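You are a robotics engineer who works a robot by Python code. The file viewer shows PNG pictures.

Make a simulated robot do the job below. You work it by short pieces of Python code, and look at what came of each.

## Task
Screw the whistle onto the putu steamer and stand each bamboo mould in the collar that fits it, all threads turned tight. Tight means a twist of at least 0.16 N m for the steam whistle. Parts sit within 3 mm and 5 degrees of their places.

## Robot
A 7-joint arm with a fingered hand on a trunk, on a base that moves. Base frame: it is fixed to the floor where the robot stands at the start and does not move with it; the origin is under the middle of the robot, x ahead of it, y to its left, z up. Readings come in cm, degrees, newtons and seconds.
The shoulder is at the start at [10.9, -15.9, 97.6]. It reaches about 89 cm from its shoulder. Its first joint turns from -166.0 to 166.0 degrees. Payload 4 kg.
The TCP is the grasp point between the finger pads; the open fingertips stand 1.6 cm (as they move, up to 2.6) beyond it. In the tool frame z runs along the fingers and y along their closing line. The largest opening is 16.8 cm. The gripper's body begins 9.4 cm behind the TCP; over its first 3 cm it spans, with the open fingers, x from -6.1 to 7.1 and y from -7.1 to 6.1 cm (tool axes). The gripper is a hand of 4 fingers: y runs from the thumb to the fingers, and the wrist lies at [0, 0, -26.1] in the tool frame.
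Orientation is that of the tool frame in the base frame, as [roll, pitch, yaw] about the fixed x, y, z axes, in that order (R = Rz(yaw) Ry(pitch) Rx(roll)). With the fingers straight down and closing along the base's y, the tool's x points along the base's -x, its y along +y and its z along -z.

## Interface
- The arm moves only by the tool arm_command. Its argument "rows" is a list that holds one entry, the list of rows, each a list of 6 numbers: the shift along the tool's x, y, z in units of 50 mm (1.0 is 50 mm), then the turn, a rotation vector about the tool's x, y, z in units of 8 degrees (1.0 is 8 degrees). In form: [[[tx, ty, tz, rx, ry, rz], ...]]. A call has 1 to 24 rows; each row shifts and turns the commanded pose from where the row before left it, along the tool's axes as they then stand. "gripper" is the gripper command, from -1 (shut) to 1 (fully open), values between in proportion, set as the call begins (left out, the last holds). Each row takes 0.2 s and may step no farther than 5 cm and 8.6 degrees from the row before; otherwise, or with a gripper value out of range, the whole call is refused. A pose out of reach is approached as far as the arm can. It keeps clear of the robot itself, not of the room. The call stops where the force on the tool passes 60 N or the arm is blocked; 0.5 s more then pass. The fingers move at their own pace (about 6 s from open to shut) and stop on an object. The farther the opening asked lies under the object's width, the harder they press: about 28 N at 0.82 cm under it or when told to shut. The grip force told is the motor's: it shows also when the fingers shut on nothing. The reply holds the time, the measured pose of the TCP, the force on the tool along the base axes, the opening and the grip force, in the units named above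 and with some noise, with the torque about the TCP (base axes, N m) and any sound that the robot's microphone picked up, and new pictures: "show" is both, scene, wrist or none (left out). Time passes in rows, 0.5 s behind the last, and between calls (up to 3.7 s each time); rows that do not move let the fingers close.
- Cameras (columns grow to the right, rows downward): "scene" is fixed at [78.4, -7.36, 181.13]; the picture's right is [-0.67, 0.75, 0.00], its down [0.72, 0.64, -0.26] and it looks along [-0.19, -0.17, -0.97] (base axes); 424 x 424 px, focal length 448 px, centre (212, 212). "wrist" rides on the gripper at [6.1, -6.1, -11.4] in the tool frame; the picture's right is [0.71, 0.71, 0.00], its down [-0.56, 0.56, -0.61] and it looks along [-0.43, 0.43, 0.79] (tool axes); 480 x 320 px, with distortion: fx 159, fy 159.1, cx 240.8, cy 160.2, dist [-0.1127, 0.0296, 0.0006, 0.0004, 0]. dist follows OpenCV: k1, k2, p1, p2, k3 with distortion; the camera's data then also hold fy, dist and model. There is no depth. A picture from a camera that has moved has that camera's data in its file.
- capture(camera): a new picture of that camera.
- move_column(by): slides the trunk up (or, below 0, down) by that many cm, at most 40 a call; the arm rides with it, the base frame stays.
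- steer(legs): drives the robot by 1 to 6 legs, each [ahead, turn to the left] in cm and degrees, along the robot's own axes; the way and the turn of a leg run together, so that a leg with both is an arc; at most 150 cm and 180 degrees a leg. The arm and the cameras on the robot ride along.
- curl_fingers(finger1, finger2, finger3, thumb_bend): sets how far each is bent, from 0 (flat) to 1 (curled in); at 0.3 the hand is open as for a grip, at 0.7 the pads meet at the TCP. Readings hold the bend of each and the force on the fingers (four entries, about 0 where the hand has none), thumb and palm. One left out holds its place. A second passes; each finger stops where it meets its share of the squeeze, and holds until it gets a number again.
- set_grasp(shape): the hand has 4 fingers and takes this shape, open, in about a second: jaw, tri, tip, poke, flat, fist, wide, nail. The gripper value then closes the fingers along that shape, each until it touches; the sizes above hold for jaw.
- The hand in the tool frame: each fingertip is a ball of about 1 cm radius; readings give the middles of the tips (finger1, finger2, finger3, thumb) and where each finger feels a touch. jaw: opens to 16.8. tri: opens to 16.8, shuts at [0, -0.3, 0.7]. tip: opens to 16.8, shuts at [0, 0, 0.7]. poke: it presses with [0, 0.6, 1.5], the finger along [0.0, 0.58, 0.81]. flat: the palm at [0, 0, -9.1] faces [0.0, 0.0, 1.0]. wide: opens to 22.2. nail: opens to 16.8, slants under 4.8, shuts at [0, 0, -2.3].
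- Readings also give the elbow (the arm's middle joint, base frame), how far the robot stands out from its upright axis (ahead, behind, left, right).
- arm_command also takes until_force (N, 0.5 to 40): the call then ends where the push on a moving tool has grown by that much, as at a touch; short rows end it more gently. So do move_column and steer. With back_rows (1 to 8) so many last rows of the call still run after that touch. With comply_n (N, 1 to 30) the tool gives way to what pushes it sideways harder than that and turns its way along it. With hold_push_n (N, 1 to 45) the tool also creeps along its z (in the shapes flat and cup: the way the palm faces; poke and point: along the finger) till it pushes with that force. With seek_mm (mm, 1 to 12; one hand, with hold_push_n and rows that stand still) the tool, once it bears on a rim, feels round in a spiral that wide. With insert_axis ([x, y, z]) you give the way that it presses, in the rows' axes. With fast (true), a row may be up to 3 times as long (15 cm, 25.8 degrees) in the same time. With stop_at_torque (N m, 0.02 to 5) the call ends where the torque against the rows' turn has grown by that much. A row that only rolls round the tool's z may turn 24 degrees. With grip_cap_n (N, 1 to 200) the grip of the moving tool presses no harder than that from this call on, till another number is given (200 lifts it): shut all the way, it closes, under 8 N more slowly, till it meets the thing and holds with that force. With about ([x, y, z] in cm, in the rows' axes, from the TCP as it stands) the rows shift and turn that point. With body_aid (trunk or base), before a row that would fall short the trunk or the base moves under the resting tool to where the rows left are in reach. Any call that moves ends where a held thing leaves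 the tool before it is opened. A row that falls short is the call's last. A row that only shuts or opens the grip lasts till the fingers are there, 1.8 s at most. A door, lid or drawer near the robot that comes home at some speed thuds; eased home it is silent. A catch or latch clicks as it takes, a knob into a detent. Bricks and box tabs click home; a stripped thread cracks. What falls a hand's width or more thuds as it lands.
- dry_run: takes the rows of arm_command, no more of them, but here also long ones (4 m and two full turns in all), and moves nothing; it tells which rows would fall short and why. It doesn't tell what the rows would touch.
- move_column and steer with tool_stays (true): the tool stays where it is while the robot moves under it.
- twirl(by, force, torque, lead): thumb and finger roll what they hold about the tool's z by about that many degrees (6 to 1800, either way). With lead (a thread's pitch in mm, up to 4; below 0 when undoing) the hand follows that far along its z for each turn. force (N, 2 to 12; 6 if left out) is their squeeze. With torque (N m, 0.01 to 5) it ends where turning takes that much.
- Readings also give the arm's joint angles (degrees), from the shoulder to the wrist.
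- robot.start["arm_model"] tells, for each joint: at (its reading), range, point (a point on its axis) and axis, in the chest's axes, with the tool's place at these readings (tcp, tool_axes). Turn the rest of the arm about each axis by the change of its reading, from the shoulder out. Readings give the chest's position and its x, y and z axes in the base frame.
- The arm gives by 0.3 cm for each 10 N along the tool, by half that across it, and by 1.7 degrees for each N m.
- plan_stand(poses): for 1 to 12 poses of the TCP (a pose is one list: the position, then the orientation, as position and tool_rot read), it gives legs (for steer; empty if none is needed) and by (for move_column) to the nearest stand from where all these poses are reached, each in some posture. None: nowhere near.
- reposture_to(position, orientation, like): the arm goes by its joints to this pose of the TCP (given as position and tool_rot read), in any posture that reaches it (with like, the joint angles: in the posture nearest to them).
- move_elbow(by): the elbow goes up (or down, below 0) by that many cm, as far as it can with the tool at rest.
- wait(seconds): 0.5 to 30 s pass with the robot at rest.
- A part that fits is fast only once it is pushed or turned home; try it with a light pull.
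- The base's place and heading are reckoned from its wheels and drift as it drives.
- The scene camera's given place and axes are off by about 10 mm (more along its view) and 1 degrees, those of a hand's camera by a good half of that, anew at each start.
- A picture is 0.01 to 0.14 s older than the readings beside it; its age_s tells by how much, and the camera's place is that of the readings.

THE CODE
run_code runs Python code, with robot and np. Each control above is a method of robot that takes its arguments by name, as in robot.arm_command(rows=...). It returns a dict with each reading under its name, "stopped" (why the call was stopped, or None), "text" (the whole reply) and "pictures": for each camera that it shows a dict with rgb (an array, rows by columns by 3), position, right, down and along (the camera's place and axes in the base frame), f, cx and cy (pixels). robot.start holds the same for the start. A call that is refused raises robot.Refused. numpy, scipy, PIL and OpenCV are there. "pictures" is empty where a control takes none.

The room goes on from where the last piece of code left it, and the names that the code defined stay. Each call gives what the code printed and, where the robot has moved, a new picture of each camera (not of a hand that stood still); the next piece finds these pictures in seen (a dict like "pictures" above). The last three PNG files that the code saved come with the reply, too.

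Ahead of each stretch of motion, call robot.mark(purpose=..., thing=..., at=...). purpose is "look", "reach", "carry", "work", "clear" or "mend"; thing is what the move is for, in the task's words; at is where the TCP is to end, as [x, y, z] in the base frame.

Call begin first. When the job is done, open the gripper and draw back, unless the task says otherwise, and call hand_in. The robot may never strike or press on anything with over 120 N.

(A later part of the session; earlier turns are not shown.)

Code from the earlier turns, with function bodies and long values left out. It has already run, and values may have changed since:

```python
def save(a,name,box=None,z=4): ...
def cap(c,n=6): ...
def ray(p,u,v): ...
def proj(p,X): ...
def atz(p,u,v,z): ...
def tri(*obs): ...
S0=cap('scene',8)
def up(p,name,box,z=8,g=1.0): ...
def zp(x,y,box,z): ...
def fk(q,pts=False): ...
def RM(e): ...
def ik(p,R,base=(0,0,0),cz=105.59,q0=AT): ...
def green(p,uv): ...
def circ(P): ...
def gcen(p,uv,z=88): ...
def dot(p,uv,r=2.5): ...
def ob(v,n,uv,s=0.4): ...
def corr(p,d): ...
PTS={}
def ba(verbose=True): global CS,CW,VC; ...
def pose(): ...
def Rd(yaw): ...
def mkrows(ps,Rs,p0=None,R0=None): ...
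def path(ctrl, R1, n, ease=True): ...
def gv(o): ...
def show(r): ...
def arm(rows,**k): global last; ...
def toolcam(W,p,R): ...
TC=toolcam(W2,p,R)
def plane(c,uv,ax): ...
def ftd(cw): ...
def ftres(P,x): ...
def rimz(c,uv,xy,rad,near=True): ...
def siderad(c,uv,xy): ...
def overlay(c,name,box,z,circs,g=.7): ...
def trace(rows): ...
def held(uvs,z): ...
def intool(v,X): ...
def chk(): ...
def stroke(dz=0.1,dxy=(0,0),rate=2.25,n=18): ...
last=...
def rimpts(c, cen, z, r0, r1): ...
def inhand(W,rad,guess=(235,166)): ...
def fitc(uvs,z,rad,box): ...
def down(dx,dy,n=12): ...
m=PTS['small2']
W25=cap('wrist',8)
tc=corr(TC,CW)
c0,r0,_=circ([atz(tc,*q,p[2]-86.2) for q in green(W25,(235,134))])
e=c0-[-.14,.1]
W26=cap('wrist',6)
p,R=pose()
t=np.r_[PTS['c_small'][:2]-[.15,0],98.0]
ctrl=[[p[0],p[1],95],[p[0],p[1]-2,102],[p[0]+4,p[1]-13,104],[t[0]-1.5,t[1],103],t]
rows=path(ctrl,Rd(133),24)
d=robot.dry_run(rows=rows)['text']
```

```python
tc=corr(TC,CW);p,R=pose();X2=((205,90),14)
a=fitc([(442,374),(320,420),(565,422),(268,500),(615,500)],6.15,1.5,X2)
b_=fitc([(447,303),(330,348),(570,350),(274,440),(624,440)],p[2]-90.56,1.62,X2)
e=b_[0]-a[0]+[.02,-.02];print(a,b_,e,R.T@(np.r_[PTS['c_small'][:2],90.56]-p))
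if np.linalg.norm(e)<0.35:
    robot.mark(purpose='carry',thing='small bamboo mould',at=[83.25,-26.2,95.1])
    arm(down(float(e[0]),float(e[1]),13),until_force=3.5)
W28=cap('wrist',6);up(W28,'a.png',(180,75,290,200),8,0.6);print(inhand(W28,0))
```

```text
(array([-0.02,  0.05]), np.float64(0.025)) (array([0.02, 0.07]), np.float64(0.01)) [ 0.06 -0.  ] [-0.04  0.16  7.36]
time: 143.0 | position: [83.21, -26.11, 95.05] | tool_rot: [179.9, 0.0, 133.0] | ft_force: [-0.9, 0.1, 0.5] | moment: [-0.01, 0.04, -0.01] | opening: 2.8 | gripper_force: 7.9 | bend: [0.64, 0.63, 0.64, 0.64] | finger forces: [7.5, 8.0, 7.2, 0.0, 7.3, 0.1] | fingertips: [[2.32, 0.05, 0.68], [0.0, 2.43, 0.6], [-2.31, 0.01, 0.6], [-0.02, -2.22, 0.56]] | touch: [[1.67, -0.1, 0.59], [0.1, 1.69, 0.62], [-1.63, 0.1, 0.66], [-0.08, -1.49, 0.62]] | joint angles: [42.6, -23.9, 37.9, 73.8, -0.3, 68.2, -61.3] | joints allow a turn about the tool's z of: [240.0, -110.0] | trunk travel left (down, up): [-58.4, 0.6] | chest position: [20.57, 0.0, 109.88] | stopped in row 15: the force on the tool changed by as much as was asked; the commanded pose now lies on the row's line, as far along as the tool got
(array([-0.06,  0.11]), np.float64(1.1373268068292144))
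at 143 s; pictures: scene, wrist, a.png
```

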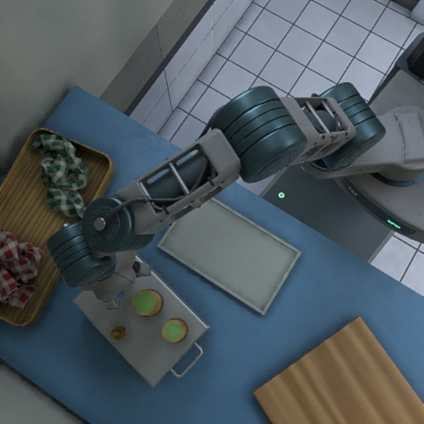

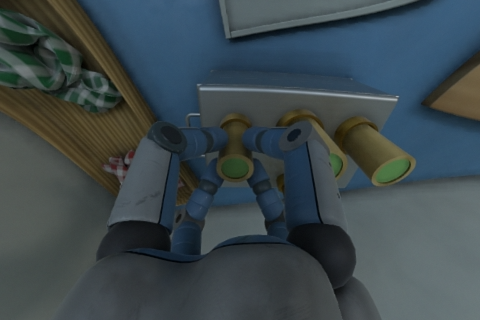

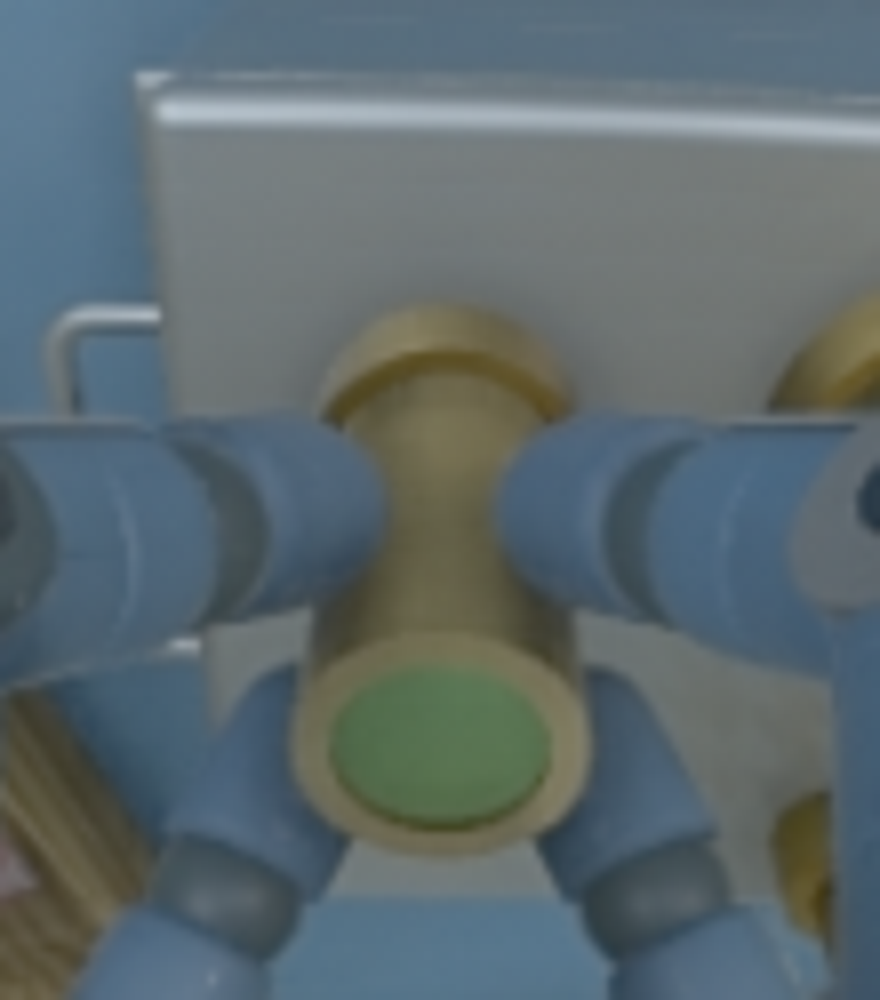

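```python
robot.mark(purpose='clear',thing='small bamboo mould',at=[67,-24,107])
arm([[[0]*6]],gripper=gv(4.3))
if max(last['finger forces'])<1:
    p,R=pose();arm(path([[p[0],p[1],103],[p[0],p[1],107],[p[0]-3,p[1],107],[67,-24,107]],R,20),gripper=1)
S=cap('scene',8);W=cap('wrist',8);up(S,'a.png',(60,235,220,395),6,.7);up(W,'b.png',(160,130,320,260),6,.6)
cs=corr(S,CS)
for n in('c_small','c_big','c_mid'):
    print(n,PTS[n]);gcen(cs,proj(cs,np.r_[PTS[n][:2],96.4])[0],96.4)
save(np.clip(np.abs(S['rgb']-S0['rgb']).mean(2)*5,0,255),'c.png',None,2)
```

```text
time: 144.0 | position: [83.23, -26.12, 95.01] | tool_rot: [179.8, 0.0, 133.0] | ft_force: [0.4, 0.7, -0.2] | mean force: [-0.1, -0.29, 0.55] | moment: [0.03, -0.01, -0.02] | opening: 4.41 | gripper_force: 0.1 | bend: [0.6, 0.59, 0.6, 0.59] | finger forces: [0.1, 0.1, 0.0, 0.0, 0.1, 0.1] | fingertips: [[3.04, -0.04, 0.62], [0.03, 3.19, 0.65], [-3.13, 0.0, 0.68], [0.02, -3.1, 0.67]] | joint angles: [42.6, -23.9, 37.9, 73.9, -0.4, 68.1, -61.3] | joints allow a turn about the tool's z of: [240.0, -110.0] | trunk travel left (down, up): [-58.4, 0.6] | chest position: [20.59, 0.0, 109.89]
time: 148.5 | position: [67.11, -23.89, 107.07] | tool_rot: [179.8, 0.1, 133.0] | ft_force: [-0.6, 0.2, -0.1] | moment: [0.01, 0.04, -0.01] | opening: 16.78 | gripper_force: 0.0 | bend: [0.3, 0.3, 0.3, 0.3] | finger forces: [0.0, 0.0, 0.0, 0.0, 0.0, 0.1] | fingertips: [[9.27, 0.01, 0.68], [-0.03, 9.38, 0.68], [-9.28, 0.01, 0.75], [0.05, -9.41, 0.67]] | joint angles: [50.7, -30.0, -1.0, 104.1, -0.6, 76.7, -63.0] | joints allow a turn about the tool's z of: [250.0, -110.0] | trunk travel left (down, up): [-58.4, 0.6] | chest position: [20.59, 0.0, 109.89]
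c_small [ 83.37 -26.13  89.09]
  green [ 83.49 -26.11] 1.12 0.02
c_big [ 83.84 -18.6   89.06]
  green [ 83.96 -18.54] 1.93 0.017
c_mid [ 84.28 -11.06  89.05]
  green [ 84.43 -11.06] 1.54 0.02
at 148 s; pictures: scene, wrist, a.png, b.png, c.png
```

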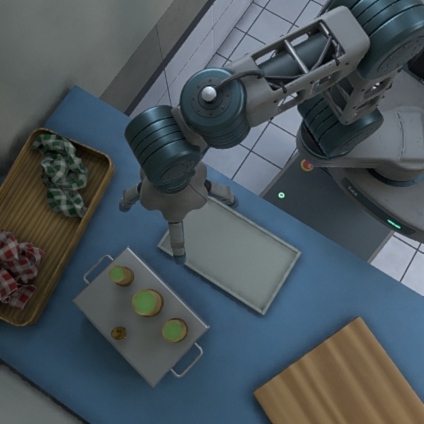

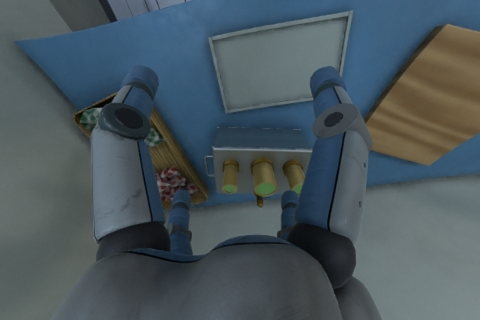

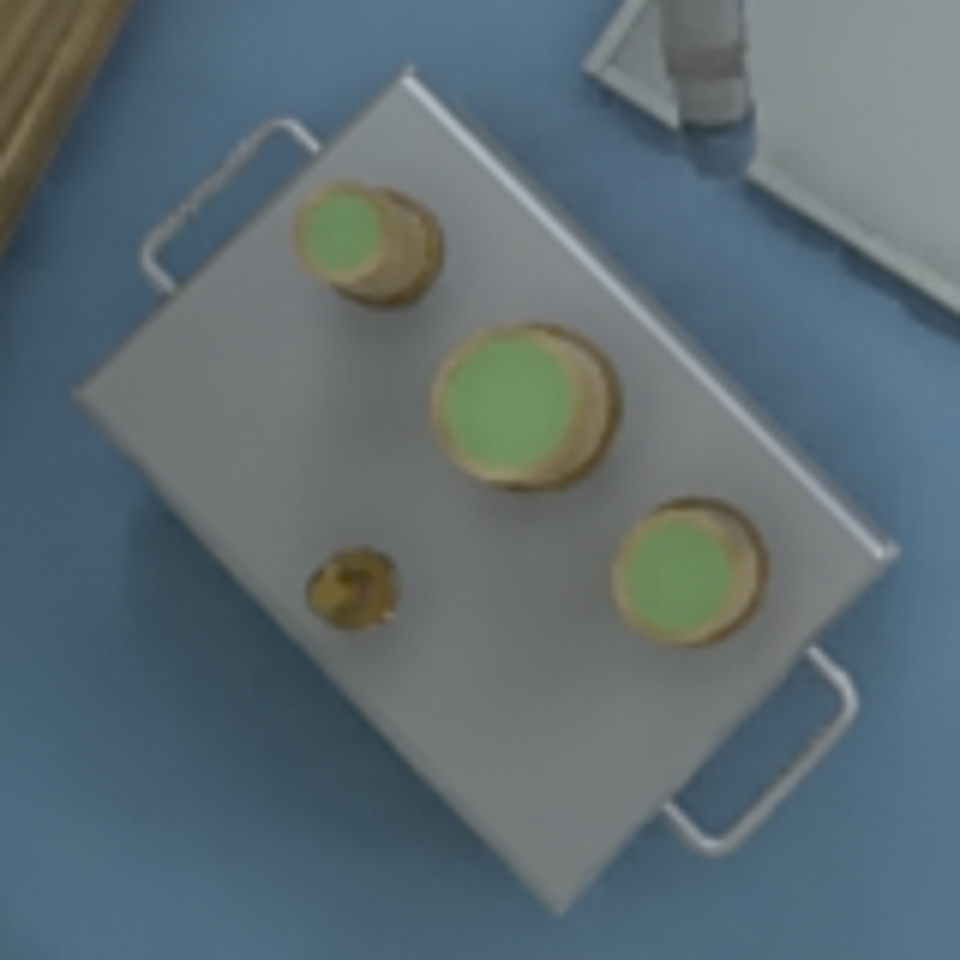

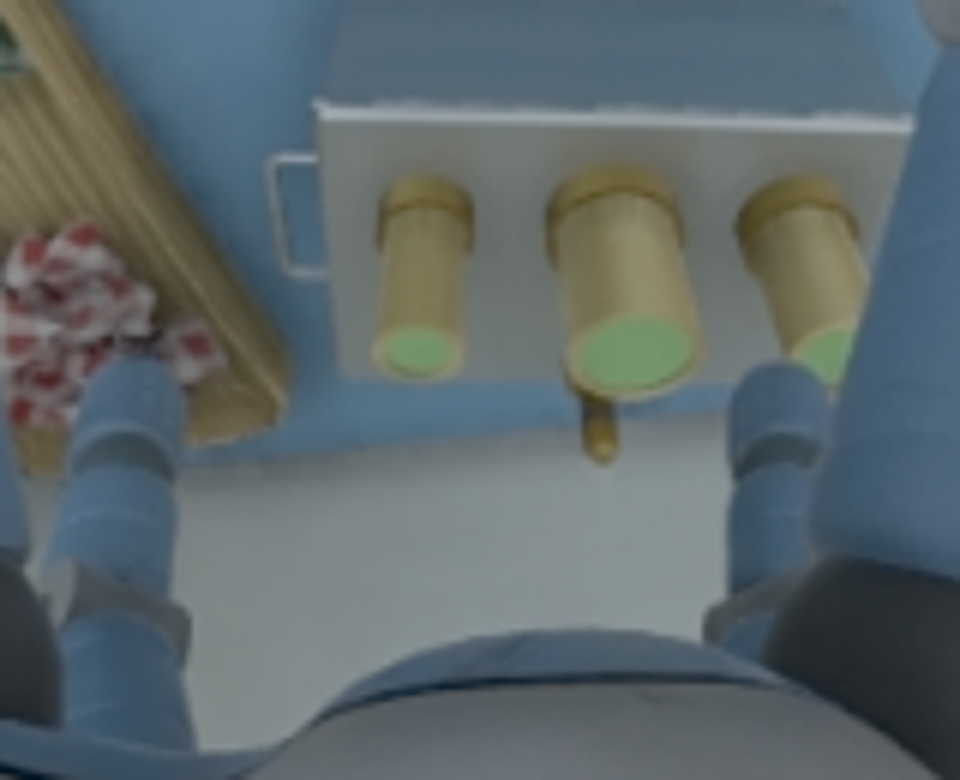

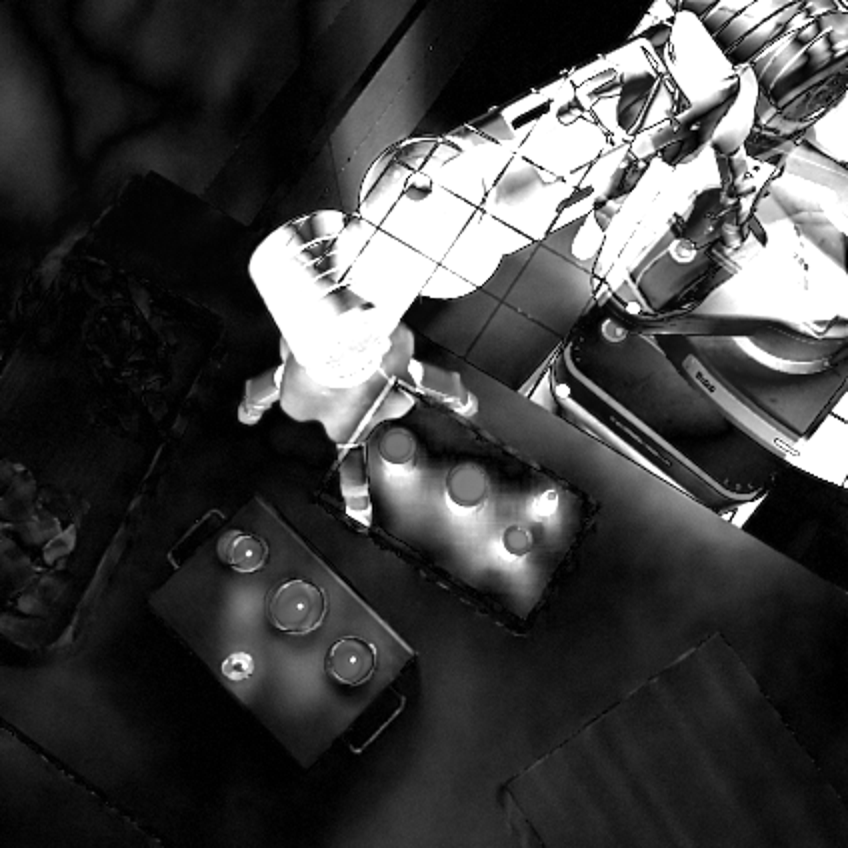

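Request:
hand_in()

```text
Handed in.
```

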